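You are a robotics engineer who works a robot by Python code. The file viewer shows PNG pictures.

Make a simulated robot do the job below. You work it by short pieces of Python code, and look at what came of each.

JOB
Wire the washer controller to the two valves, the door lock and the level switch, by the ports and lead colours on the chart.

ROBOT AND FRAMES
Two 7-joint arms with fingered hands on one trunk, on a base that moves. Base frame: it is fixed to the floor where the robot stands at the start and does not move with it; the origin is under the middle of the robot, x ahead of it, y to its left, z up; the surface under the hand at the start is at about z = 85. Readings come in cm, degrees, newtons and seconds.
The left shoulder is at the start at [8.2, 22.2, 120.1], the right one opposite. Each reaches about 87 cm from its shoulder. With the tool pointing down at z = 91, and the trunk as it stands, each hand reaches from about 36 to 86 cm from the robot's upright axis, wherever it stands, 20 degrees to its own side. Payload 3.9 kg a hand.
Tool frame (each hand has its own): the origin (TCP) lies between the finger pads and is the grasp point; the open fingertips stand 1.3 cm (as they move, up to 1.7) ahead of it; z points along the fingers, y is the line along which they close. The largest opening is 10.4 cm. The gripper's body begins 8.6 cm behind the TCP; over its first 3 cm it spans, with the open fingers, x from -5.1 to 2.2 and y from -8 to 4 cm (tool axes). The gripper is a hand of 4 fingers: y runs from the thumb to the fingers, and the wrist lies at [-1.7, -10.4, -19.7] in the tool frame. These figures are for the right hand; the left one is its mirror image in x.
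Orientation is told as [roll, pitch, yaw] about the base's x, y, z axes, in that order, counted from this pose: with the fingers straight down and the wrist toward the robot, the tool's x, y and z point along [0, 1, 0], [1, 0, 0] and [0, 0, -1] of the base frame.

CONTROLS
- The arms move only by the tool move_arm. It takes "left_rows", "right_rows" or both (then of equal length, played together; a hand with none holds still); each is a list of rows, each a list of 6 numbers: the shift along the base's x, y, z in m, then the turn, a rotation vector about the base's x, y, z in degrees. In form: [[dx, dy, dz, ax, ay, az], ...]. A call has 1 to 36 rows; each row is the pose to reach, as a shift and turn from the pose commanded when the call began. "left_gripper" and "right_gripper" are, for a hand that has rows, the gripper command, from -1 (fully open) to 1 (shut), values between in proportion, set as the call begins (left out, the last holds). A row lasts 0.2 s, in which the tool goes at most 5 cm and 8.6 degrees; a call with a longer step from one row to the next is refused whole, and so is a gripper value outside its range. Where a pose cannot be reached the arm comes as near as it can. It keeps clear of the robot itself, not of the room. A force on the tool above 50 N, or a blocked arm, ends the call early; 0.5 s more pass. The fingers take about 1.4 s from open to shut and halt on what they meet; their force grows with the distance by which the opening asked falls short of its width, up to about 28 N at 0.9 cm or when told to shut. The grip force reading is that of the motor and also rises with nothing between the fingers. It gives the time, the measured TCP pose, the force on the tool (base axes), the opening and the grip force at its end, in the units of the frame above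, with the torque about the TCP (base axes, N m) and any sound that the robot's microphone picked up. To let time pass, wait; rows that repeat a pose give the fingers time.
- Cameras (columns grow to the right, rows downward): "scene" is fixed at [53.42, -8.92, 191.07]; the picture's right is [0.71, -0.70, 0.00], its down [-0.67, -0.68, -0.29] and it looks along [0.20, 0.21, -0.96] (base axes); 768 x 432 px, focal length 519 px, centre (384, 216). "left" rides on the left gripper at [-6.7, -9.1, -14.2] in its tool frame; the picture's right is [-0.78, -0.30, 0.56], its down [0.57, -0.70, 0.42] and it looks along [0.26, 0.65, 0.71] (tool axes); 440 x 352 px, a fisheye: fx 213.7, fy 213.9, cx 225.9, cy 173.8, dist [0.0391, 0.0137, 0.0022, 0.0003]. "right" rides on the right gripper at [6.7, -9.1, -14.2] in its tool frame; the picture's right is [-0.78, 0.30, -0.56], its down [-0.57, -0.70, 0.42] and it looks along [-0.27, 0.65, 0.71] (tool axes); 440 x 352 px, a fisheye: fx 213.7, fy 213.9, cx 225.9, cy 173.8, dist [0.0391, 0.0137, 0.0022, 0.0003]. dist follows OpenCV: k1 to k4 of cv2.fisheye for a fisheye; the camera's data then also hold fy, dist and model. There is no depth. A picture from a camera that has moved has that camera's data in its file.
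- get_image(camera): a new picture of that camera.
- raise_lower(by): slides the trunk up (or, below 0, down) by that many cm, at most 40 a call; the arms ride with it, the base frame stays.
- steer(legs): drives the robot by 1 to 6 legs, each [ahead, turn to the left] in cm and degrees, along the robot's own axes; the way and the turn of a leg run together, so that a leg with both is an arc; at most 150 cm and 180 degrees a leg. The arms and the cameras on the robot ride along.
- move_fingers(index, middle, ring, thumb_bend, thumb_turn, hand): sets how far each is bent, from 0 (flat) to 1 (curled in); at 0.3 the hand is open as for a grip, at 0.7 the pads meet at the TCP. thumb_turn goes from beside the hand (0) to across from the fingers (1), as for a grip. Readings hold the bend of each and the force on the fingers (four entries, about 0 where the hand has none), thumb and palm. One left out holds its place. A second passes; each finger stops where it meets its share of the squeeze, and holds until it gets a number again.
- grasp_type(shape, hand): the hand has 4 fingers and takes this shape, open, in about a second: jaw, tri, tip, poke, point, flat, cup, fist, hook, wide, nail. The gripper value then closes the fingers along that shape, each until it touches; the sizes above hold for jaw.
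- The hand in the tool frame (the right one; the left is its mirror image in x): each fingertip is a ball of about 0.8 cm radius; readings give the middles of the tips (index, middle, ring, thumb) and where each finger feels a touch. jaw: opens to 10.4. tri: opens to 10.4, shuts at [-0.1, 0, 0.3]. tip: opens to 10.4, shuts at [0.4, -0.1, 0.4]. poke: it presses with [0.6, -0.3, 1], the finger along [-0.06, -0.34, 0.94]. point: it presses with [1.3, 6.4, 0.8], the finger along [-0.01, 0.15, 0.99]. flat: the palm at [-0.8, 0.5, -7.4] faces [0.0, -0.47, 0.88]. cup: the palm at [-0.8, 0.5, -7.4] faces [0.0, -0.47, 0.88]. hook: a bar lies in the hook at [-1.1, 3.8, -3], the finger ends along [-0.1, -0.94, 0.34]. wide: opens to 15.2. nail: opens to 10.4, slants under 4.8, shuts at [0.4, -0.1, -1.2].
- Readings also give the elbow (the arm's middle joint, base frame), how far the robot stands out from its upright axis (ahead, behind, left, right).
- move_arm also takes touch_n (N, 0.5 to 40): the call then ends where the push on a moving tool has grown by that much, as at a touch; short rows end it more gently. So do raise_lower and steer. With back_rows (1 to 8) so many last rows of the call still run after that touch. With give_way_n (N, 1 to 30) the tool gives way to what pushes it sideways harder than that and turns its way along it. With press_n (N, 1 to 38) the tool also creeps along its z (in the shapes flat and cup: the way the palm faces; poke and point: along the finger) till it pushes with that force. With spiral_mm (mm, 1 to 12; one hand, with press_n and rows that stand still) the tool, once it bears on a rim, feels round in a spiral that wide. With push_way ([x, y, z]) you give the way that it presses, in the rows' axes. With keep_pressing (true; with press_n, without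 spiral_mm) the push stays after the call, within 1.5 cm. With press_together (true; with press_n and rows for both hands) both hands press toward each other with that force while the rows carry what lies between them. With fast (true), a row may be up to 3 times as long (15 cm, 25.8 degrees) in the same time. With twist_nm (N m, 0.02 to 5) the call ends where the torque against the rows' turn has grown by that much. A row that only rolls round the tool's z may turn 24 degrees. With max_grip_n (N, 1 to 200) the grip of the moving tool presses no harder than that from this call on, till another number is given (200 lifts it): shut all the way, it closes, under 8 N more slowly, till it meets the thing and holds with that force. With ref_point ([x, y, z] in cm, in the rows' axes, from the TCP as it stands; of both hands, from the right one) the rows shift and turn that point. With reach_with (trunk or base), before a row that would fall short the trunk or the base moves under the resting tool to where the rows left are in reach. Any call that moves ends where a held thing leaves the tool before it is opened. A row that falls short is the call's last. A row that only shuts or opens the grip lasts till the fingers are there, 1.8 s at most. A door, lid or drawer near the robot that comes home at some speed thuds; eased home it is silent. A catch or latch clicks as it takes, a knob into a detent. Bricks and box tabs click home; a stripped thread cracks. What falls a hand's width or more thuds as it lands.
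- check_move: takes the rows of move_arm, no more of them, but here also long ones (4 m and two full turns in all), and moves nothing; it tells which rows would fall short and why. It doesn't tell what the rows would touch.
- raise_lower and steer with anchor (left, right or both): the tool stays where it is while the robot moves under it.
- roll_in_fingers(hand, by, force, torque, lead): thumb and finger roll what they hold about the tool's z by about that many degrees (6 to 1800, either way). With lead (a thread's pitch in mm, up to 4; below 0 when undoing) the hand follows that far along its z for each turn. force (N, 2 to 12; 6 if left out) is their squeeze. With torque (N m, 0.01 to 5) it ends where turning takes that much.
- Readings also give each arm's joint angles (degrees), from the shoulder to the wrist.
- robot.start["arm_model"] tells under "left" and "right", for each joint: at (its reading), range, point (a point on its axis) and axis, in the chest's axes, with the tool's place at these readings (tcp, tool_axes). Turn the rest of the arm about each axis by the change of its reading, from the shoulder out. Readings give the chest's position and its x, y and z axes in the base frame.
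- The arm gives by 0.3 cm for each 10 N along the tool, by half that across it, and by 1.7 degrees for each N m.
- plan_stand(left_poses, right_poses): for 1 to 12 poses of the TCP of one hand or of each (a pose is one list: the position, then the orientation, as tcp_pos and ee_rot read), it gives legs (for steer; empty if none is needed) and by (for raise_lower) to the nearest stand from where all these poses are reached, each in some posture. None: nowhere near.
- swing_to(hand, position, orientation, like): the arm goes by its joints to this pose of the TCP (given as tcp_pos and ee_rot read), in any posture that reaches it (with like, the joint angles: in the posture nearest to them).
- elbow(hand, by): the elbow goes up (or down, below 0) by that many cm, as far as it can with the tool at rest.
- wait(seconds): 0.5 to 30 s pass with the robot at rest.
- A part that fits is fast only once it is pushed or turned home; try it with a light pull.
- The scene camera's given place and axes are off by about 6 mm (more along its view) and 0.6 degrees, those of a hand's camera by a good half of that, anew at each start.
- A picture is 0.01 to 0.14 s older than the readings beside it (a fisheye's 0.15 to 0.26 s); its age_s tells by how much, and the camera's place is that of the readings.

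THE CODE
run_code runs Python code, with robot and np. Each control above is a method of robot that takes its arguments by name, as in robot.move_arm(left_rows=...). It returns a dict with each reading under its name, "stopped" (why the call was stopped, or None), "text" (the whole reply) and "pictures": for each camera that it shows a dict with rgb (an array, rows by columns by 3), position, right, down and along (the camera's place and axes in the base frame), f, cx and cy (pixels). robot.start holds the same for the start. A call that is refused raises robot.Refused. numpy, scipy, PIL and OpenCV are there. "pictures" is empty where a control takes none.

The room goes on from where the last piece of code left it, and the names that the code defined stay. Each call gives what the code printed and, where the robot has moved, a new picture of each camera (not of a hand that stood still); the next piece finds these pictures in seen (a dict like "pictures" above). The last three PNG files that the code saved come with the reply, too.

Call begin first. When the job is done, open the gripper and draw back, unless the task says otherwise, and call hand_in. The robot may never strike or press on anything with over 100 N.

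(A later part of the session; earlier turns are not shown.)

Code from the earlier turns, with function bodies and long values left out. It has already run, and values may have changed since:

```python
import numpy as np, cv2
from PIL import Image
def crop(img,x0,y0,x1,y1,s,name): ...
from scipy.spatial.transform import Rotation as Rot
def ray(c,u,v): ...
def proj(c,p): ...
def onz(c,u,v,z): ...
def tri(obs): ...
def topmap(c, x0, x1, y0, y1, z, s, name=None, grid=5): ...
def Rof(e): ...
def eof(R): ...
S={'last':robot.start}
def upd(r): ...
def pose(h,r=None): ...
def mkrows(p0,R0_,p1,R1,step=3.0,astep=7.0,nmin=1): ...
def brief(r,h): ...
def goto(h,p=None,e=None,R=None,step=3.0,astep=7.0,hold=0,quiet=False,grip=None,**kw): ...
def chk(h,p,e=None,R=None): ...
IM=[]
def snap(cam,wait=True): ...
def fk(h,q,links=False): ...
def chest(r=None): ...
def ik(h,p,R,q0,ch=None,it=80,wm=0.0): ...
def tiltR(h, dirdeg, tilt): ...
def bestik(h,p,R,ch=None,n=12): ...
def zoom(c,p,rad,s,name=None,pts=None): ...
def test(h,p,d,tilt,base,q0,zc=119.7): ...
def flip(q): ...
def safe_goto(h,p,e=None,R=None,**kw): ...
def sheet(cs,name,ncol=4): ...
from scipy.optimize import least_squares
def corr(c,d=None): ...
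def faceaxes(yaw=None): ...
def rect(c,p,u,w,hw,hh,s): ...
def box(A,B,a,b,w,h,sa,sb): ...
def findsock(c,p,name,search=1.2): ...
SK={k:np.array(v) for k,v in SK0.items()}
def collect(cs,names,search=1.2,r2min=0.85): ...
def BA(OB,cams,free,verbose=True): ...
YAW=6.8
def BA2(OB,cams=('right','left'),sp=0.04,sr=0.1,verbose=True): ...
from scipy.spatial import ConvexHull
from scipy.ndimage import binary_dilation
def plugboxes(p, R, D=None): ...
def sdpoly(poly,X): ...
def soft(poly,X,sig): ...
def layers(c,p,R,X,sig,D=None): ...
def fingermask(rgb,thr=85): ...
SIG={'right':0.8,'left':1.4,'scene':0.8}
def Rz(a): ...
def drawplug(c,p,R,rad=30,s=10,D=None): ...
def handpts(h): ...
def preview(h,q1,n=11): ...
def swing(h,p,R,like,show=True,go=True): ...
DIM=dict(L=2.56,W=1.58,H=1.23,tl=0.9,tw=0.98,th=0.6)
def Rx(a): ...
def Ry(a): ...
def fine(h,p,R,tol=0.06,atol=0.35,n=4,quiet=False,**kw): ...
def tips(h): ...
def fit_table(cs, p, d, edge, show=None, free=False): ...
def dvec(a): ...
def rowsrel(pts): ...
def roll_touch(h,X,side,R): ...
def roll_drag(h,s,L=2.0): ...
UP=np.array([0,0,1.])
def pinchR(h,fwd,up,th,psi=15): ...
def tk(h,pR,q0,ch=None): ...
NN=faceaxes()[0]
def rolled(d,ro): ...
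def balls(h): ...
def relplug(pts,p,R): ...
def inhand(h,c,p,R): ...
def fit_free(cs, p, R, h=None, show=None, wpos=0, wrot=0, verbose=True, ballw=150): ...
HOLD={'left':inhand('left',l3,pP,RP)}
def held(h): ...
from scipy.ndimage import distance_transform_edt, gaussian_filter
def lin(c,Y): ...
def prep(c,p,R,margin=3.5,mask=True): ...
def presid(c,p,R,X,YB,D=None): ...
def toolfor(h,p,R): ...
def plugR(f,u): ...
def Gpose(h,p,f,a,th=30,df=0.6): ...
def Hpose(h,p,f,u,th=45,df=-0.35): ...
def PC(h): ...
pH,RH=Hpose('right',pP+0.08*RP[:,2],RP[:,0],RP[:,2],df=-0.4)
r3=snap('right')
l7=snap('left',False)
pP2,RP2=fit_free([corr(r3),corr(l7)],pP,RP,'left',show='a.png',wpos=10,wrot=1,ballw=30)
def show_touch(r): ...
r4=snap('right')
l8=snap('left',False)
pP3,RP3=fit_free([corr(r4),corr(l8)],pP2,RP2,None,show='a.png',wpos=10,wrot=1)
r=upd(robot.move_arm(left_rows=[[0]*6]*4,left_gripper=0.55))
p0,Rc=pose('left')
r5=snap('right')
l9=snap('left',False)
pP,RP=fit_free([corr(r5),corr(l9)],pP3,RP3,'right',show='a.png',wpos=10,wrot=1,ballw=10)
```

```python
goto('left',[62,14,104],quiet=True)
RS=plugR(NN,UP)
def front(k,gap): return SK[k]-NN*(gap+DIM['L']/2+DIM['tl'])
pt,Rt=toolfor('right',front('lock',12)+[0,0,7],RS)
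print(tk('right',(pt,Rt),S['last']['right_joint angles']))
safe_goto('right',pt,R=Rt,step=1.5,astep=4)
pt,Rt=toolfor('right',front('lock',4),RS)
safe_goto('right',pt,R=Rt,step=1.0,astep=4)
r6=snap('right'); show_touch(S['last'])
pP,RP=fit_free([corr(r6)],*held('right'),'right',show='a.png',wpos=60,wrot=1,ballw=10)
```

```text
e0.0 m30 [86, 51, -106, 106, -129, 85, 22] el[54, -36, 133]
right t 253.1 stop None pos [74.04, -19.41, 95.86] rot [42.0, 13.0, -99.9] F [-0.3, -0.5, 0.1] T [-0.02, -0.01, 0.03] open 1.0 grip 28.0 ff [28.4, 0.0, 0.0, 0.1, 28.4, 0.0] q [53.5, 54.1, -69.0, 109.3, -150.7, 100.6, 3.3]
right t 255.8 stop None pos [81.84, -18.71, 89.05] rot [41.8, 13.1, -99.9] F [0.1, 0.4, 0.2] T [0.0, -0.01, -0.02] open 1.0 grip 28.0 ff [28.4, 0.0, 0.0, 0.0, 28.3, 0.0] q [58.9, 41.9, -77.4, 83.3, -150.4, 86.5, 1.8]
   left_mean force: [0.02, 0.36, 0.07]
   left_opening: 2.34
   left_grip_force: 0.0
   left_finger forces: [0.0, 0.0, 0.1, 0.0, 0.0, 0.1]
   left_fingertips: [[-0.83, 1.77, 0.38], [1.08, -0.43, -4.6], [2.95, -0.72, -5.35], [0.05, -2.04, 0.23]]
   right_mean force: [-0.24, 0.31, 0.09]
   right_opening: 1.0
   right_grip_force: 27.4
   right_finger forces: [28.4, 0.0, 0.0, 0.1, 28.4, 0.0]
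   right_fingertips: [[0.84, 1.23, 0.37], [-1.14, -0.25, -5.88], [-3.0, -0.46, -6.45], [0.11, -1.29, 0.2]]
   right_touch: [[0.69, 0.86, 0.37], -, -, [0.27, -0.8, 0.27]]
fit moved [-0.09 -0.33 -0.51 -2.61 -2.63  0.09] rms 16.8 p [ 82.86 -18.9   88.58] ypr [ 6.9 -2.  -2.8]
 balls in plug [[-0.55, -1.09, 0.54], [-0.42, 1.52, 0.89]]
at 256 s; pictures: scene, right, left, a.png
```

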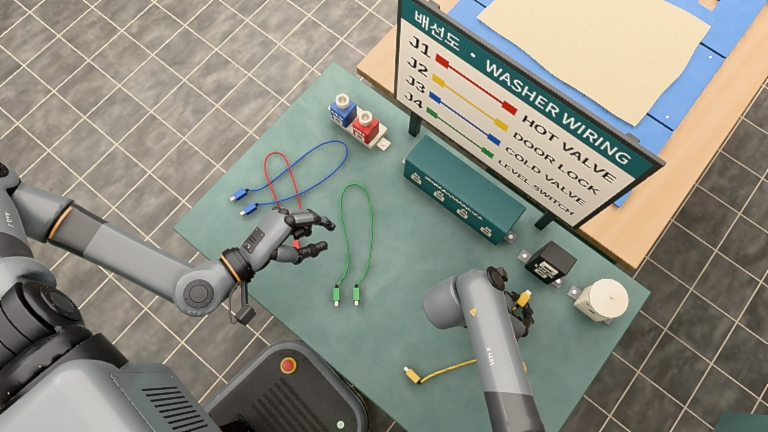

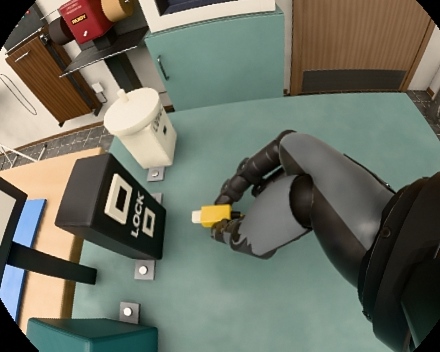

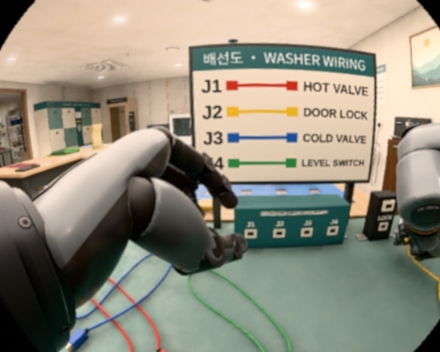

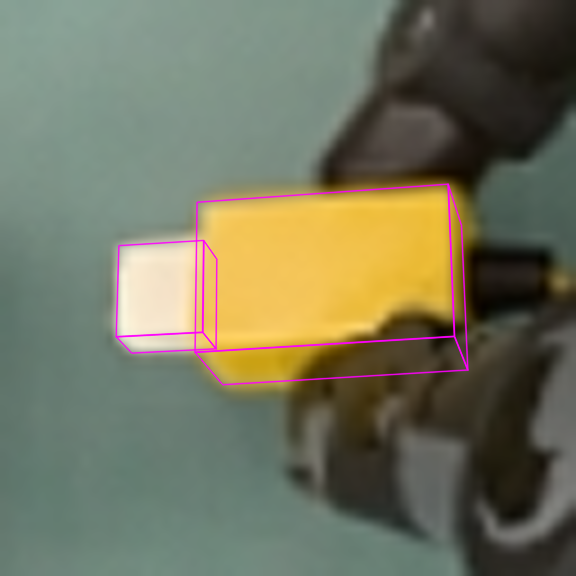

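```python
HS=np.array([(0.85,1.4,0.4,0.9),(0.9,2.3,-1.5,1.1),(1,3,-3.5,1.2),(1.2,3,-6.5,1.5),(0,-1.4,0.3,0.9),(0,-2.6,-1.5,1.2),(0,-4,-3.5,1.7),(0,-4.5,-7,2.5),(-1,2.5,-3.3,1.6),(-3,2.5,-4,1.6),(-2,0,-5.5,2),(-1.5,1,-8,3.5),(-1.5,-2,-11,4),(-1.7,-5.5,-14,4.2),(-1.7,-8,-17,4.5),(-1.7,-10.4,-19.7,5.5),(6.7,-9.1,-14.2,2.5),(4,-8.5,-15,1.5)])
def spheres(h,p,R,pts=None):
    L=HS[:,:3]*[1 if h=='right' else -1,1,1]; C=p+L@R.T; r=HS[:,3]
    if pts is not None:
        ex=[pts[5]+(pts[3]-pts[5])*t for t in np.linspace(0,1,7)]+[pts[3]+(pts[1]-pts[3])*t for t in np.linspace(0.2,.8,4)]
        C=np.vstack([C,ex]); r=np.r_[r,[5.5,5,4.5,4.5,4.5,5,6],[6]*4]
    return C,r
def cur_spheres(h):
    p,R=pose(h); cp,cR=chest(); pts=fk(h,S['last'][h+'_joint angles'],True)[2]@cR.T+cp
    return spheres(h,p,R,pts)
NA,UA,_=faceaxes()
BOXES=[(86.4,93.5,-6.6,18.4,93.8),(86.4,91,25.2,31.2,96.6),(85.3,93.5,36,44.3,96),(85.8,91.5,-28.5,-14.5,95),(94.5,98,-21,31,135),(46,99,-38,48,85.2)]
def envclear(C,r):
    Q=np.stack([C@NA,C@UA,C[:,2]],1); m=1e9
    for b in BOXES:
        d=np.maximum(np.maximum(np.array([b[0],b[2],0])-Q,Q-np.array([b[1],b[3],b[4]])),0)
        if b[4]==85.2: d[:,2]=np.maximum(Q[:,2]-85.2,0)
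        m=min(m,(np.linalg.norm(d,axis=1)-r).min())
    return m
def ssclear(A,B): return (np.linalg.norm(A[0][:,None]-B[0][None],axis=2)-A[1][:,None]-B[1][None]).min()
def losclear(a,b,Sp):
    d=b-a; t=np.clip((Sp[0]-a)@d/(d@d),0,1); return (np.linalg.norm(a+t[:,None]*d-Sp[0],axis=1)-Sp[1]).min()
CT={}
for h_,c_ in (('right',r5),('left',l9)):
    cc=corr(c_); CT[h_]=(c_['tR'].T@(cc['position']-c_['tp']),c_['tR'].T@np.array([cc['right'],cc['down'],cc['along']]).T,cc)
def camat(h,p,R):
    c=dict(CT[h][2]); c['position']=p+R@CT[h][0]; c['right'],c['down'],c['along']=(R@CT[h][1]).T; return c
def findview(h,targets,others,N=30000,dmin=16,dmax=36,top=5,seed=0,clear=3.0):
    g=np.random.default_rng(seed); out=[]; T=np.mean(targets,0); sg=1 if h=='left' else -1; cp,cR=chest()
    for i in range(N):
        d=g.uniform(dmin,dmax); az=np.radians(YAW+sg*g.uniform(95,160)); el=np.radians(g.uniform(8,40))
        cpos=T+d*np.array([np.cos(az)*np.cos(el),np.sin(az)*np.cos(el),np.sin(el)])
        R=Rof([g.uniform(-60,60),g.uniform(-70,20),g.uniform(-130,130)]); p=cpos-R@CT[h][0]
        c=camat(h,p,R); uv=proj(c,np.array(targets)); u_=uv[:,0] if h=='left' else 452-uv[:,0]
        if ((np.array(targets)-cpos)@c['along']).min()<0: continue
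        if (np.hypot(uv[:,0]-226,uv[:,1]-174)>185).any() or (uv[:,1]<20).any() or (uv[:,1]>330).any(): continue
        if ((u_<270)&(uv[:,1]>105)).any(): continue
        Sp=spheres(h,p,R)
        if envclear(*Sp)<clear or min(ssclear(Sp,o) for o in others)<clear+1: continue
        if min(losclear(cpos,t,o) for t in targets for o in others)<0.2: continue
        out.append((d/np.cos(el)**1.5/max(0.5,abs(np.sin(az-np.radians(YAW))))**0.5,p,R,cpos))
    out.sort(key=lambda a:a[0]); res=[]
    for sc_,p,R,cpos in out[:150]:
        q,e,m,pts=ik(h,p,R,S['last'][h+'_joint angles'],it=40,wm=0.1)
        if e>0.1 or m<14: continue
        Sp=spheres(h,p,R,pts); cl=min(envclear(*Sp),min(ssclear(Sp,o) for o in others))
        if cl<clear or np.hypot(*(pts[3]-cp)[:2])<22: continue
        res.append((p,R,q)); print(len(res)-1,round(sc_,1),'cam',np.round(cpos),'tcp',np.round(p),np.round(eof(R)),'q',np.round(q),'m',round(m),'cl',round(cl,1))
        if len(res)>=top: break
    return res
def pathclear(h,p1,R1,n=12):
    p0,Rc=pose(h); o='left' if h=='right' else 'right'; O=cur_spheres(o); q=S['last'][h+'_joint angles']; rv=Rot.from_matrix(R1@Rc.T).as_rotvec(); me=mo=1e9
    for t in np.linspace(0,1,n)[1:]:
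        p=p0+(np.array(p1)-p0)*t; R=Rot.from_rotvec(rv*t).as_matrix()@Rc; q,e,m,pts=ik(h,p,R,q,it=15); Sp=spheres(h,p,R,pts)
        me=min(me,envclear(*Sp)); mo=min(mo,ssclear(Sp,O))
    print('path clear: room %.1f other arm %.1f'%(me,mo),'q',np.round(q),'m',round(m),'e',round(e,1)); return me,mo
pP,RP=held('right'); tipP=pP+RP[:,0]*2.0
pt2,Rt2=toolfor('right',front('lock',0),RS)
others=[cur_spheres('right'),spheres('right',pt2,Rt2)]
V=findview('left',[tipP,SK['lock']-NN*0.3],others)
```

```text
0 35.3 cam [73.  9. 98.] tcp [90.  4. 99.] [ 58. -18. -76.] q [ 51.  47. -75.  79. -62. -16.  80.] m 65 cl 3.5
1 38.3 cam [66.  8. 96.] tcp [ 81.   3. 102.] [ 59. -61. -89.] q [  49.   51.  -83.   82. -106.  -53.  151.] m 21 cl 5.3
2 40.0 cam [64.  9. 96.] tcp [81.  5. 93.] [ 25. -37. -56.] q [ 37.  51. -69.  86. -86. -17. 129.] m 43 cl 3.9
3 40.9 cam [ 67.   9. 100.] tcp [ 84.   6. 101.] [ 36. -47. -62.] q [ 42.  55. -70.  89. -90. -27. 135.] m 37 cl 5.5
at 256 s; pictures: none, as the robot has not moved
```

```python
def prep(c,p,R,margin=3.5,mask=True):
    sg=SIG[c['cam']]; out=1.3*sg+1.0+(margin-3.5)*0.6; mg=out+0.8
    BX=plugboxes(p,R); uv=proj(c,np.vstack(BX)); H,W=c['rgb'].shape[:2]
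    x0,y0=np.maximum(np.floor(uv.min(0)-mg-6),0).astype(int); x1,y1=np.minimum(np.ceil(uv.max(0)+mg+6),[W-1,H-1]).astype(int)
    U,V=np.meshgrid(np.arange(x0,x1+1),np.arange(y0,y1+1)); X=np.stack([U.ravel(),V.ravel()],1).astype(float)
    sb,st=[sdpoly((lambda q:q[ConvexHull(q).vertices])(proj(c,B)),X).min(1).reshape(U.shape) for B in BX]
    sd=np.maximum(sb,st); I=c['rgb'][y0:y1+1,x0:x1+1].astype(float)
    mx=I.max(-1); sat=(mx-I.min(-1))/(mx+1)
    ch=I-I.mean(-1,keepdims=True); cn=ch/(np.linalg.norm(ch,axis=-1,keepdims=True)+1e-6)
    core=(sb>1)&(sat>0.3)&(mx>90)
    like=np.zeros(U.shape,bool)
    if core.sum()>3:
        hc=np.median(cn[core],0); hc/=np.linalg.norm(hc)
        like=(cn@hc>0.93)&(np.linalg.norm(ch,axis=-1)>0.5*np.median(np.linalg.norm(ch[core],axis=-1)))&(sb>-4)
    tc=(st>0.5)
    if tc.sum()>2:
        tv=np.percentile(I[tc],75,axis=0); like|=(np.abs(I-tv).max(-1)<25)&(st>-3.5)
    bad=(sd>-out)|binary_dilation(like,iterations=int(round(1+sg)))
    idx=distance_transform_edt(bad,return_distances=False,return_indices=True)
    B=gaussian_filter(I[idx[0],idx[1]],(0.7,0.7,0))
    k=bad|(sd>-mg)
    if mask:
        oc=((sb>1.0+0.5*sg)&(st<-1.5*sg)&((sat<0.25)&(mx<170)|(mx<70)))|((st>1.0+0.5*sg)&(mx<75))
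        k&=~binary_dilation(oc,iterations=int(2+2*sg))
    k=k.ravel()
    return X[k],np.hstack([I.reshape(-1,3)[k],B.reshape(-1,3)[k]])
p,R,q=V[1]
me,mo=pathclear('left',p,R)
if me>2 and mo>3:
    safe_goto('left',p,R=R)
    l10=snap('left'); r7=snap('right',False)
    pP,RP=fit_free([corr(r7),corr(l10)],*held('right'),'right',show='a.png',wpos=10,wrot=1,ballw=5)
    for c in (r7,l10):
        d=findsock(corr(c),SK['lock'],'lock',0.6)
        if d: print(c['cam'],'socket offset (u,z)',np.round(d['x'][:2],2),round(d['r2'],2))
```

```text
path clear: room 7.5 other arm 7.0 q [  42.   51.  -74.   82. -114.  -48.  153.] m 19 e 0.0
left t 259.1 stop None pos [81.16, 3.03, 102.3] rot [59.3, -60.8, -89.2] F [0.1, -0.3, 0.3] T [-0.01, 0.01, 0.02] open 2.34 grip 0.0 ff [0.0, 0.1, 0.1, 0.1, 0.1, 0.1] q [42.4, 50.5, -74.1, 81.7, -113.6, -48.4, 152.9]
fit moved [-0.19 -0.19 -0.51 -1.45 -2.36  0.97] rms 15.7 p [ 82.74 -18.76  88.57] ypr [ 7.8 -2.  -1.6]
 balls in plug [[-0.49, -1.22, 0.56], [-0.43, 1.34, 0.77]]
right socket offset (u,z) [-0.21  0.09] 0.98
left socket offset (u,z) [-0.02  0.17] 0.99
at 260 s; pictures: scene, left, a.png
```

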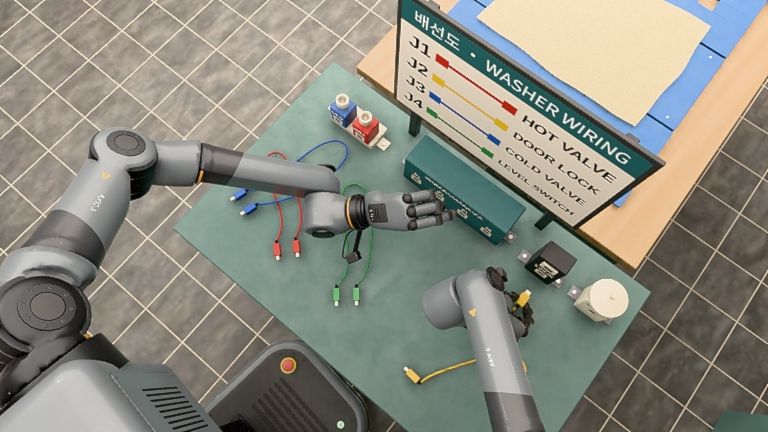

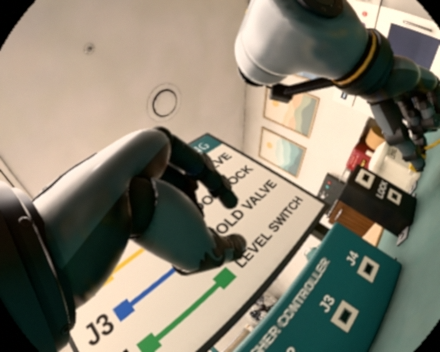

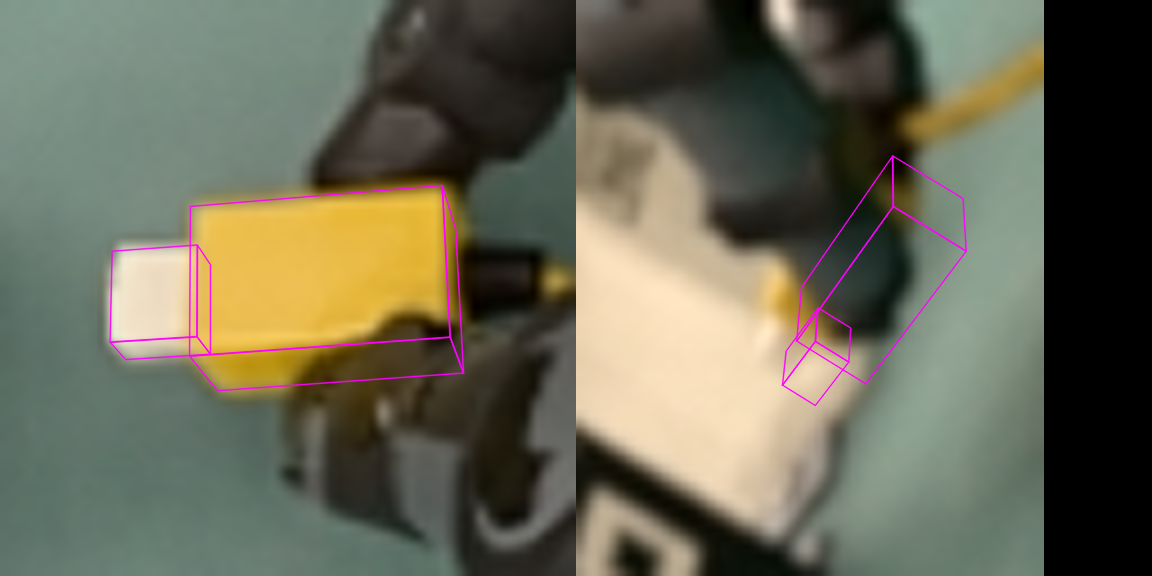

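```python
def fit_own(h,c,show=None,verbose=True):
    # keep the depth of the pinch point along the camera's ray as measured before
    cc=corr(c); p=c['tp']+c['tR']@HOLD[h][0]; R=c['tR']@HOLD[h][1]
    rayd=p-cc['position']; rayd/=np.linalg.norm(rayd); x=np.zeros(6)
    def un(x): return p+x[:3],Rot.from_rotvec(x[3:],degrees=True).as_matrix()@R
    for it in range(3):
        X,Y=prep(cc,*un(x),margin=4.5 if it==0 else 3.5)
        o=least_squares(lambda x:np.r_[presid(cc,*un(x),X,Y),x[:3]@rayd*np.ones(20)*500,x[3:]*4],x,x_scale=[.1,.1,.1,2,2,2],loss='soft_l1',f_scale=15,max_nfev=20); x=o.x
    pp,RR=un(x)
    if show: Image.fromarray(drawplug(cc,pp,RR,32,9)).save(show)
    if verbose: print('own fit: moved',np.round(R.T@x[:3],2),'turned',np.round(R.T@x[3:],1),'tip moved',np.round(R.T@(pp+RR[:,0]*2.18-p-R[:,0]*2.18),2))
    return pp,RR
for c in (r5,r6,r7): fit_own('right',c)
ims=[cv2.resize(c['rgb'][190:245,185:250],None,fx=9,fy=9,interpolation=cv2.INTER_CUBIC) for c in (r5,r7)]
ims.append(cv2.absdiff(ims[0],ims[1]))
Image.fromarray(np.hstack(ims)).save('a.png')
```

```text
own fit: moved [ 0.   -0.04  0.01] turned [-7.9 -0.3  0.9] tip moved [0.   0.   0.02]
own fit: moved [-0.27 -0.1  -0.03] turned [-0.5 -0.6 -1.4] tip moved [-0.27 -0.15 -0.01]
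own fit: moved [-0.33  0.03 -0.1 ] turned [ 1.7  0.3 -0.9] tip moved [-0.33 -0.01 -0.11]
at 260 s; pictures: a.png
```

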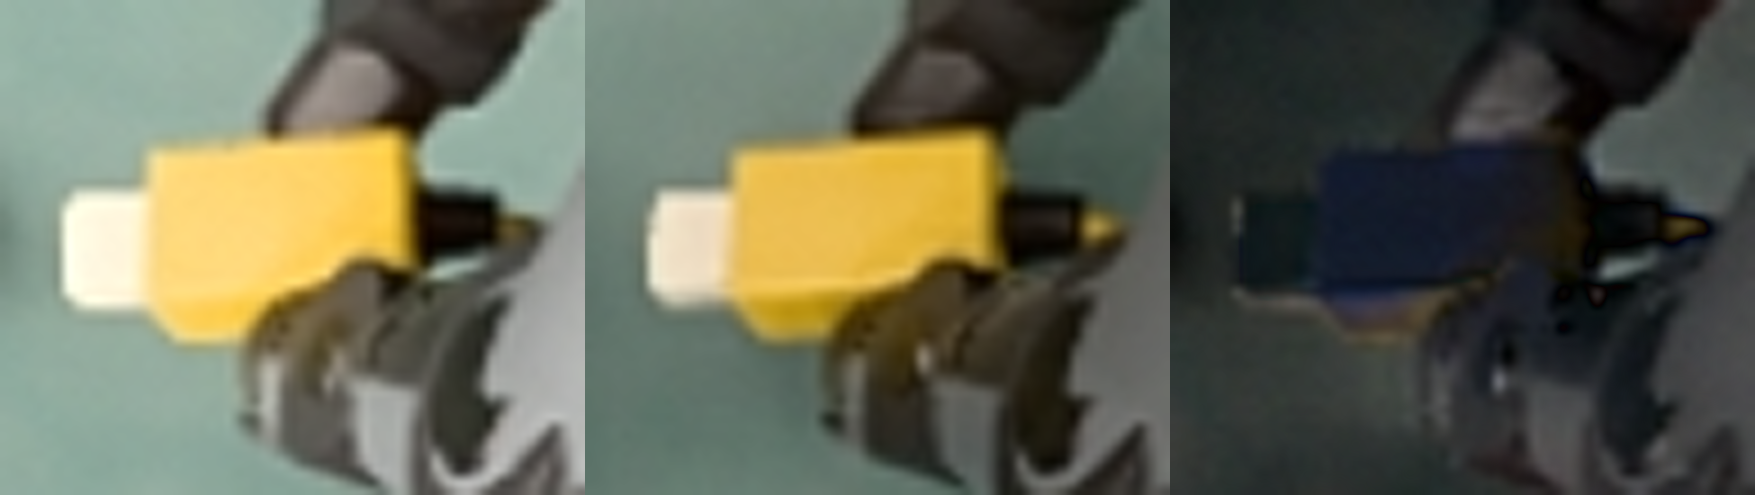

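```python
for c in IM:
    if c['cam']!='scene' and (c['id']>54 or c['id']%4==0):
        A=np.array([c['right'],c['down'],c['along']]).T; M=c['tR'].T@A
        print(c['id'],c['cam'],np.round(c['tR'].T@(c['position']-c['tp']),2),np.round(M[:,2],4),np.round(M[:,0],4))
```

```text
0 right [  6.87  -9.03 -14.18] [-0.2636  0.6504  0.7124] [-0.7757  0.2958 -0.5573]
4 right [  6.86  -9.03 -14.18] [-0.2636  0.6504  0.7124] [-0.7757  0.2958 -0.5573]
8 right [  6.74  -9.15 -14.25] [-0.2658  0.6489  0.7129] [-0.7753  0.2955 -0.5582]
12 right [  6.72  -9.19 -14.26] [-0.264   0.6493  0.7133] [-0.7767  0.2954 -0.5562]
16 right [  6.67  -9.11 -14.2 ] [-0.2682  0.6467  0.7139] [-0.7752  0.2953 -0.5586]
20 right [  6.68  -9.24 -14.34] [-0.2659  0.6481  0.7136] [-0.7758  0.2955 -0.5573]
24 left [ -6.85  -9.36 -14.13] [0.2668 0.6504 0.7113] [-0.7748 -0.2941  0.5596]
28 left [ -6.65  -9.44 -14.19] [0.2634 0.6491 0.7136] [-0.7752 -0.2978  0.5571]
32 left [ -6.78  -9.07 -14.25] [0.2648 0.6479 0.7142] [-0.7744 -0.2984  0.5578]
36 right [  6.82  -8.94 -14.13] [-0.2694  0.6484  0.712 ] [-0.7733  0.2951 -0.5614]
40 right [  6.91  -9.16 -14.23] [-0.2663  0.6467  0.7147] [-0.7772  0.2944 -0.556 ]
44 right [  6.77  -9.14 -14.14] [-0.2661  0.6494  0.7123] [-0.7763  0.2935 -0.5577]
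48 right [  6.95  -9.   -14.31] [-0.2654  0.6491  0.7129] [-0.7744  0.2969 -0.5587]
52 right [  6.84  -9.2  -14.12] [-0.2665  0.6497  0.712 ] [-0.7733  0.2968 -0.5603]
55 right [  6.67  -9.1  -14.27] [-0.2627  0.6477  0.7152] [-0.7767  0.2979 -0.555 ]
56 right [  6.74  -8.76 -14.25] [-0.2646  0.6483  0.7139] [-0.7757  0.2969 -0.5569]
57 right [  6.78  -8.86 -14.28] [-0.2634  0.6481  0.7144] [-0.7768  0.2967 -0.5555]
58 right [  6.78  -8.99 -14.18] [-0.2641  0.6483  0.7142] [-0.7768  0.296  -0.5557]
59 right [  6.78  -8.99 -14.18] [-0.2641  0.6483  0.7142] [-0.7768  0.296  -0.5557]
60 left [ -6.59  -9.07 -14.31] [0.2662 0.6485 0.7131] [-0.7758 -0.2949  0.5579]
61 left [ -6.62  -9.19 -14.1 ] [0.266  0.6488 0.7129] [-0.7743 -0.2967  0.5589]
62 left [ -6.67  -9.14 -14.22] [0.2665 0.6467 0.7146] [-0.776  -0.2958  0.557 ]
63 left [ -6.56  -9.19 -14.27] [0.2654 0.646  0.7158] [-0.7767 -0.2968  0.5557]
64 right [  6.58  -9.15 -14.2 ] [-0.2663  0.6489  0.7127] [-0.7744  0.2963 -0.5591]
65 left [ -6.7   -9.29 -14.36] [0.2672 0.6482 0.7131] [-0.7755 -0.2945  0.5584]
66 right [  6.61  -9.1  -14.14] [-0.2609  0.648   0.7156] [-0.7782  0.2975 -0.5531]
67 left [ -6.69  -9.29 -14.36] [0.2671 0.6482 0.7131] [-0.7756 -0.2945  0.5583]
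68 right [  6.6   -9.1  -14.18] [-0.2644  0.6474  0.7149] [-0.7759  0.2976 -0.5563]
69 left [ -6.69  -9.29 -14.36] [0.2672 0.6482 0.7131] [-0.7755 -0.2945  0.5584]
70 right [  6.69  -9.22 -14.09] [-0.264   0.6485  0.7139] [-0.7765  0.2962 -0.5562]
71 left [ -6.59  -9.1  -14.27] [0.2626 0.6487 0.7143] [-0.7763 -0.2976  0.5557]
72 right [  6.79  -9.09 -13.98] [-0.2655  0.6476  0.7142] [-0.7749  0.2974 -0.5576]
73 left [ -6.62  -9.1  -14.3 ] [0.2638 0.6492 0.7135] [-0.7756 -0.297   0.557 ]
74 right [  6.64  -9.05 -14.28] [-0.2652  0.6491  0.713 ] [-0.7762  0.2951 -0.5573]
75 left [ -6.75  -9.03 -14.14] [0.2663 0.6489 0.7127] [-0.7767 -0.2935  0.5572]
76 right [  6.55  -9.07 -14.29] [-0.2651  0.6473  0.7146] [-0.7746  0.2983 -0.5576]
at 260 s; pictures: none, as the robot has not moved
```

```python
MT={}
for h in ('right','left'):
    cs=[c for c in IM if c['cam']==h]
    t=np.mean([c['tR'].T@(c['position']-c['tp']) for c in cs],0)
    M=Rot.from_matrix([c['tR'].T@np.array([c['right'],c['down'],c['along']]).T for c in cs]).mean().as_matrix()
    MT[h]=(t,M); print(h,np.round(t,2),np.round(np.std([c['tR'].T@(c['position']-c['tp']) for c in cs],0),2))
def campose(h,c):
    A=Rot.from_matrix(np.array([c['right'],c['down'],c['along']]).T).as_matrix(); R=A@MT[h][1].T
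    return np.array(c['position'])-R@MT[h][0],R
for c in IM:
    if c['cam']!='scene':
        c['tp0'],c['tR0']=c['tp'],c['tR']; c['tp'],c['tR']=campose(c['cam'],c)
S['cp']={}
def upd(r):
    S['last']=r
    for h in ('right','left'):
        if h in r.get('pictures',{}): S['cp'][h]=(campose(h,r['pictures'][h]),r[h+'_tcp_pos'])
    return r
def pose(h,r=None):
    r=r or S['last']; p,R=np.array(r[h+'_tcp_pos'],float),Rof(r[h+'_ee_rot'])
    if h in S['cp']:
        (pc,Rc),pr=S['cp'][h]
        if np.linalg.norm(np.array(pr)-p)<0.06:
            return 0.4*p+0.6*pc,Rot.from_matrix([R,Rc]).mean().as_matrix()
    return p,R
def snap(cam,wait=True):
    if wait: upd(robot.wait(seconds=0.5))
    r=robot.get_image(camera=cam); c=dict(r['pictures'][cam])
    if cam!='scene':
        c['tp'],c['tR']=campose(cam,c); c['tp0']=np.array(S['last'][cam+'_tcp_pos']); S['cp'][cam]=((c['tp'],c['tR']),S['last'][cam+'_tcp_pos'])
    c['cam']=cam; IM.append(c); c['id']=len(IM)-1
    return c
for h_,c_ in (('right',r5),('left',l9)):
    cc=corr(c_); CT[h_]=(c_['tR'].T@(cc['position']-c_['tp']),c_['tR'].T@np.array([cc['right'],cc['down'],cc['along']]).T,cc)
pP,RP=fit_free([corr(r5),corr(l9)],np.array([68.03,-5.9,100.44]),Rot.from_euler('ZYX',[100.6,-4.6,45.2],degrees=True).as_matrix(),None,show='b.png',wpos=10,wrot=3)
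HOLD['right']=inhand('right',r5,pP,RP); print(relplug([[0.84,1.23,0.37],[0.0,-1.2,0.2]],*HOLD['right']))
for c in (r5,r6,r7): fit_own('right',c)
pt,Rt=toolfor('right',front('lock',1.2),RS)
goto('right',pt,R=Rt,step=0.7)
r8=snap('right'); l11=snap('left',False)
for c in (r8,l11):
    d=findsock(corr(c),SK['lock'],'lock',0.6)
    if d: print(c['cam'],'socket offset (u,z)',np.round(d['x'][:2],2),round(d['r2'],2))
pP,RP=fit_own('right',r8); tip=pP+RP[:,0]*2.18; print('tip rel socket n,u,z',np.round([(tip-SK['lock'])@v for v in (NA,UA,UP)],2))
Image.fromarray(np.hstack([drawplug(corr(c),pP,RP,40,9) for c in (r8,l11)])).save('a.png')
```

```text
right [  6.78  -9.11 -14.22] [0.1  0.1  0.09]
left [ -6.7   -9.2  -14.25] [0.09 0.11 0.08]
fit moved [-0.    0.    0.   -0.03 -0.08 -0.12] rms 16.5 p [ 68.03  -5.9  100.44] ypr [100.5  -4.6  45.1]
[[-0.53 -1.39 -0.12]
 [-0.53  1.18  0.01]]
own fit: moved [ 0.   -0.04  0.01] turned [-7.7 -0.4  1. ] tip moved [0.   0.   0.02]
own fit: moved [ 0.01 -0.03  0.  ] turned [ 0.2  0.6 -1.8] tip moved [ 0.01 -0.09 -0.02]
own fit: moved [-0.    0.   -0.01] turned [ 1.9  1.4 -1.4] tip moved [-0.01 -0.05 -0.07]
right t 261.1 stop None pos [84.9, -18.17, 88.72] rot [41.8, 13.6, -99.7] F [0.2, -0.2, -0.1] T [-0.02, -0.01, -0.02] open 1.0 grip 27.8 ff [27.8, 0.0, 0.0, 0.0, 27.8, 0.1] q [60.9, 38.2, -77.9, 74.8, -149.0, 82.4, -0.7]
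right socket offset (u,z) [-0.09  0.37] 0.98
left socket offset (u,z) [-0.03  0.15] 0.98
own fit: moved [-0.    0.   -0.01] turned [ 0.1  0.2 -0.8] tip moved [-0.01 -0.03 -0.02]
tip rel socket n,u,z [-1.35  0.07 -0.1 ]
at 262 s; pictures: scene, right, b.png, a.png
```

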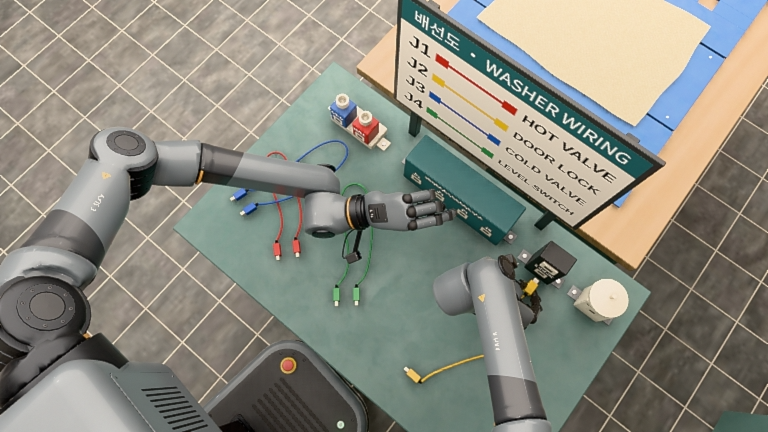

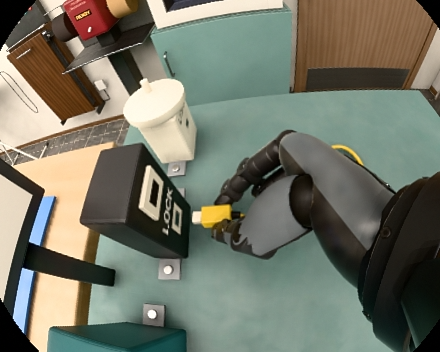

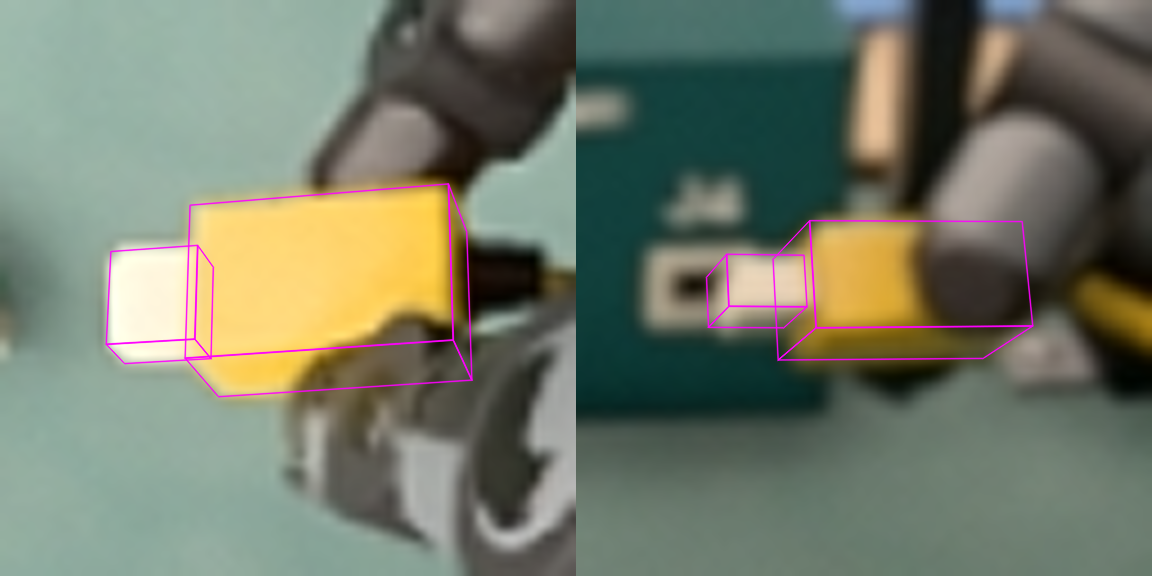

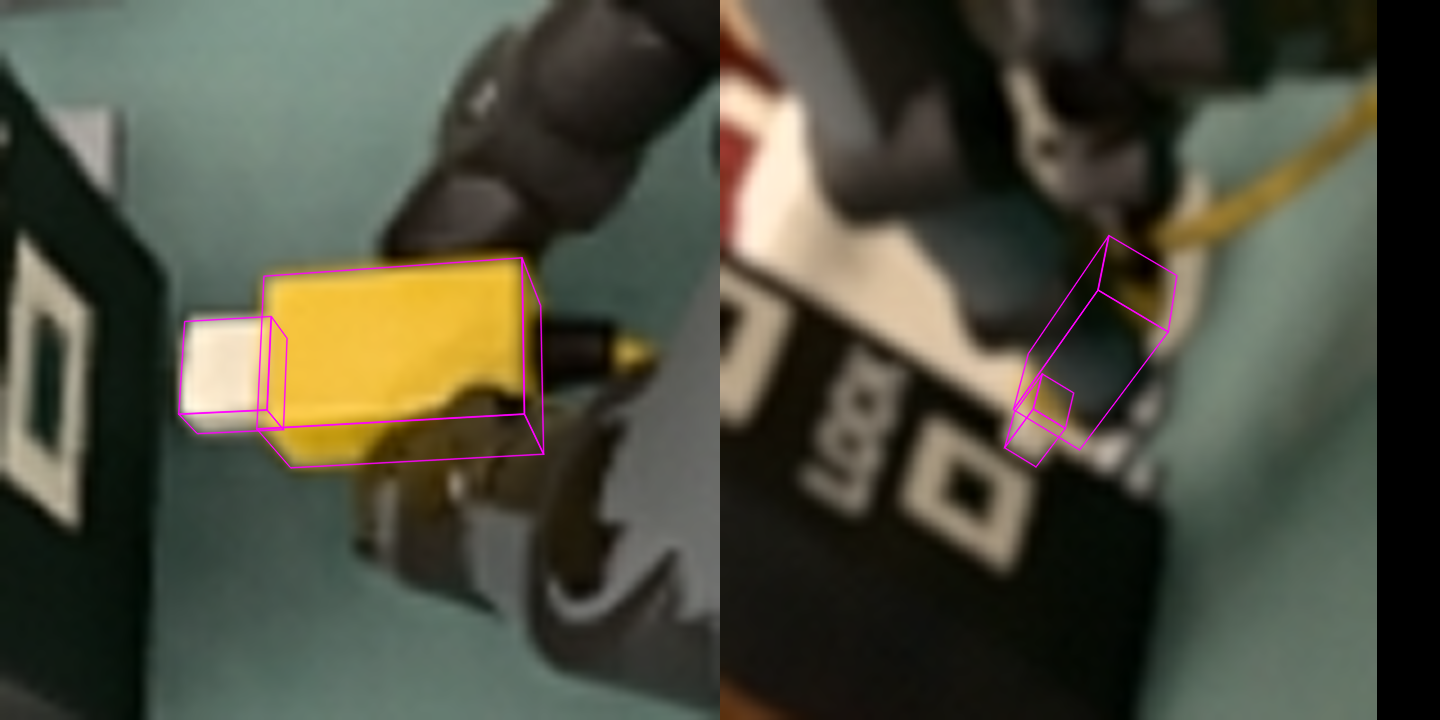

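```python
def alignview(cs,k,pP,RP,name='a.png',s=130):
    ims=[]
    for c in cs:
        cc=corr(c); d=findsock(cc,SK[k],k,0.6); q=d['q'] if d and d['r2']>0.8 else SK[k]
        v=cc['position']-q; top=abs(v[2])>abs(v@UA)
        w=-UA if top else UP
        ctr=SK[k]-NA*1.5
        im,A,B,_=rect(cc,ctr,NA,w,3.0,2.2,s); im=np.ascontiguousarray(im)
        nrm=np.cross(NA,w)
        def to(p):
            r_=p-cc['position']; t=((ctr-cc['position'])@nrm)/(r_@nrm); z=cc['position']+t*r_-ctr
            return (int(round((z@NA+3.0)*s)),int(round((2.2-z@w)*s)))
        # the slot, and its walls drawn out toward the plug
        cs_=[q+a*0.57*UA+b*0.36*UP for a,b in((-1,-1),(1,-1),(1,1),(-1,1))]
        cv2.polylines(im,[np.array([to(x) for x in cs_])],True,(0,255,255),1,cv2.LINE_AA)
        gap=(q-(pP+RP[:,0]*2.18))@NA
        ts=[q-NA*gap+a*0.49*UA+b*0.3*UP for a,b in((-1,-1),(1,-1),(1,1),(-1,1))]
        cv2.polylines(im,[np.array([to(x) for x in ts])],True,(255,0,0),1,cv2.LINE_AA)
        for x in ts: cv2.line(im,to(x),to(x-NA*0.9),(255,0,0),1,cv2.LINE_AA)
        cv2.putText(im,c['cam']+(' top (up = left)' if top else ' side'),(5,20),0,0.6,(255,255,255),2)
        ims.append(im)
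    Image.fromarray(np.hstack(ims)).save(name)
alignview([r8,l11],'lock',pP,RP)
```

```text
at 262 s; pictures: a.png
```

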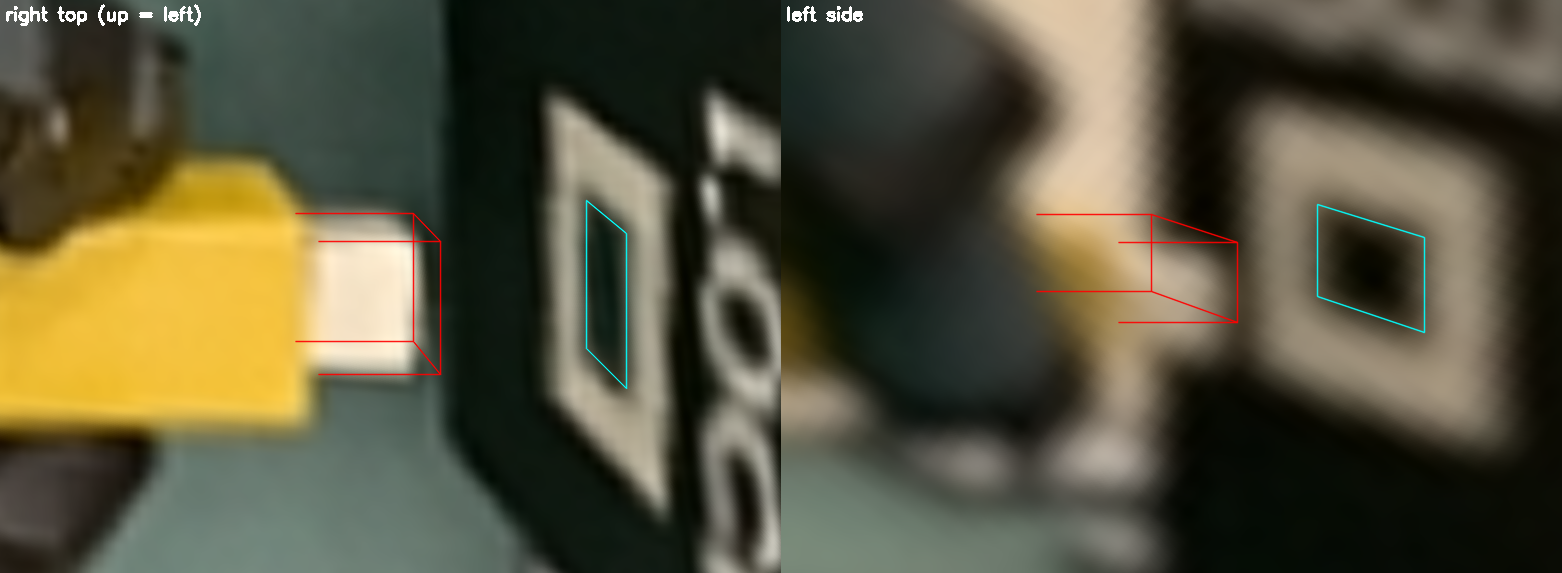

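```python
def shift(h,dn=0,du=0,dz=0,n=2,quiet=False,**kw):
    d=NA*dn+UA*du+UP*dz
    r=upd(robot.move_arm(**{h+'_rows':rowsrel([d*(i/n) for i in range(1,n+1)])},**kw))
    if not quiet: brief(r,h)
    return r
def look(h,k,both=True,name='a.png'):
    o='left' if h=='right' else 'right'
    c=snap(h); cs=[c]+([snap(o,False)] if both else [])
    pP,RP=fit_own(h,c); tip=pP+RP[:,0]*2.18
    print('tip rel socket n,u,z',np.round([(tip-SK[k])@v for v in (NA,UA,UP)],2),'ypr',np.round(Rot.from_matrix(RP).as_euler('ZYX',degrees=True)-[YAW,0,0],1))
    for c_ in cs:
        d=findsock(corr(c_),SK[k],k,0.6)
        if d: print(' ',c_['cam'],'socket offset (u,z)',np.round(d['x'][:2],2),round(d['r2'],2))
    alignview(cs,k,pP,RP,name); return cs,pP,RP
shift('right',0.7,-0.08,0.2,n=3)
cs,pP,RP=look('right','lock')
```

```text
right t 262.7 stop None pos [85.54, -18.03, 88.91] rot [41.7, 13.3, -99.9] F [0.0, 0.0, -0.3] T [-0.03, 0.0, 0.0] open 1.0 grip 27.9 ff [27.9, 0.1, 0.1, 0.1, 27.8, 0.0] q [61.4, 37.2, -77.5, 72.7, -148.7, 82.0, -1.7]
own fit: moved [-0.03  0.   -0.02] turned [ 0.7  0.8 -1. ] tip moved [-0.03 -0.04 -0.05]
tip rel socket n,u,z [-0.62 -0.11  0.02] ypr [-0.9  0.8  0.9]
  right socket offset (u,z) [-0.2   0.34] 0.97
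  left socket offset (u,z) [-0.03  0.15] 0.89
at 263 s; pictures: scene, right, a.png
```

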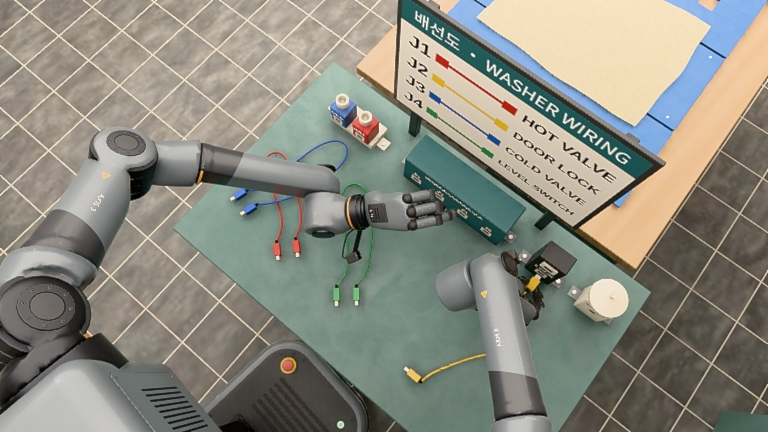

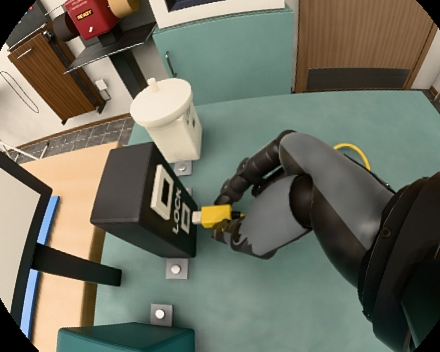

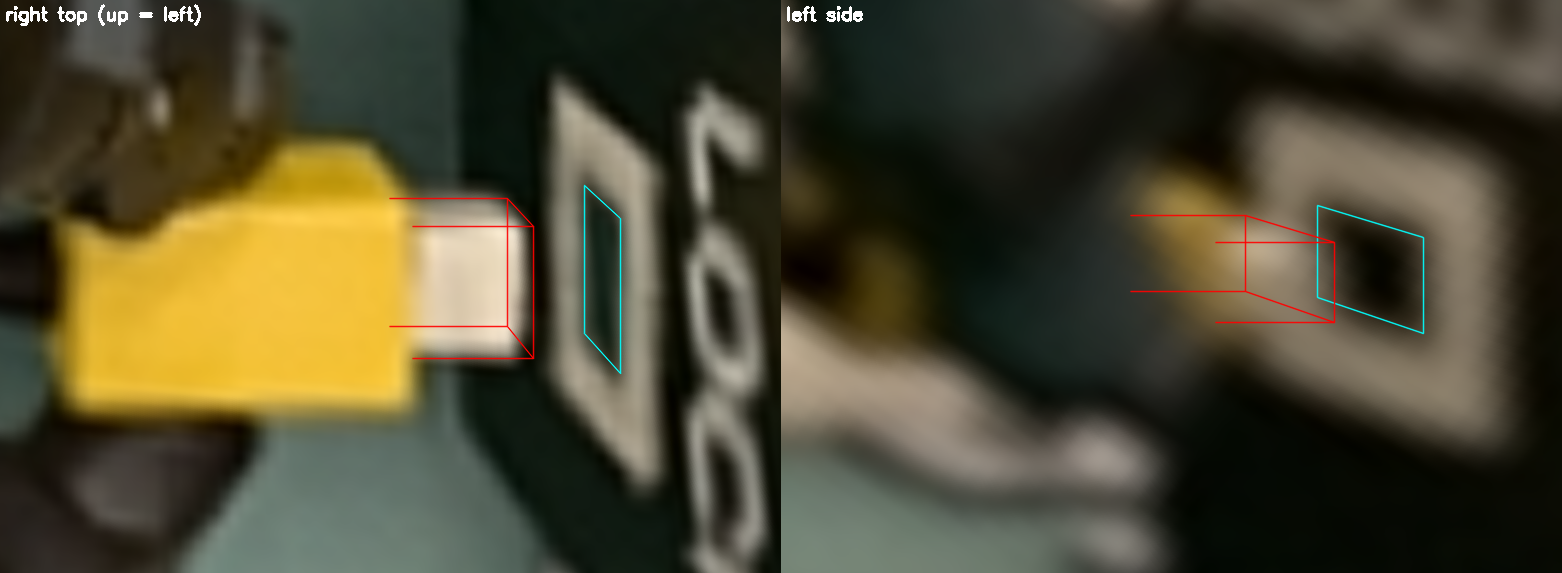

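```python
r=shift('right',1.7,n=24,touch_n=3); print(r['text'][-300:])
cs,pP,RP=look('right','lock'); show_touch(S['last'])
```

```text
right t 267.1 stop stopped in row 17 (right hand): the force on the tool changed by as much as was asked; the commanded pose now lies on the row's line, as far along as the tool got pos [86.44, -17.93, 88.9] rot [41.7, 13.3, -99.9] F [-1.5, 0.5, 0.0] T [-0.01, -0.01, -0.02] open 0.99 grip 28.4 ff [27.8, 0.1, 0.0, 0.0, 27.8, 0.0] q [61.8, 36.0, -77.2, 70.1, -148.6, 81.1, -2.8]
ands out: [68.5, 23.5, 47.1, 39.1]
chest position: [19.76, -0.02, 129.73]
chest axes: [[1.0, 0.0, 0.0], [0.0, 1.0, 0.0], [0.0, 0.0, 1.0]]
stopped in row 17 (right hand): the force on the tool changed by as much as was asked; the commanded pose now lies on the row's line, as far along as the tool got
own fit: moved [-0.02  0.   -0.02] turned [ 0.5 -1.5  0.5] tip moved [-0.02  0.02  0.04]
tip rel socket n,u,z [ 0.35 -0.13  0.17] ypr [ 0.7 -1.5  0.7]
  right socket offset (u,z) [-0.32  0.53] 0.75
  left socket offset (u,z) [-0.1   0.23] 0.69
   left_mean force: [-0.06, -0.19, -0.5]
   left_opening: 2.34
   left_grip_force: 0.0
   left_finger forces: [0.0, 0.0, 0.0, 0.0, 0.0, 0.1]
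   left_fingertips: [[-0.83, 1.77, 0.38], [1.08, -0.43, -4.6], [2.95, -0.72, -5.35], [0.05, -2.04, 0.23]]
   right_mean force: [-0.87, -0.4, 0.27]
   right_opening: 0.99
   right_grip_force: 27.9
   right_finger forces: [27.9, 0.0, 0.0, 0.1, 27.6, 0.0]
   right_fingertips: [[0.84, 1.23, 0.37], [-1.14, -0.25, -5.88], [-3.0, -0.46, -6.45], [0.0, -1.19, 0.19]]
   right_touch: [[0.55, 0.75, 0.26], -, -, [0.04, -0.76, 0.33]]
at 268 s; pictures: scene, right, a.png
```

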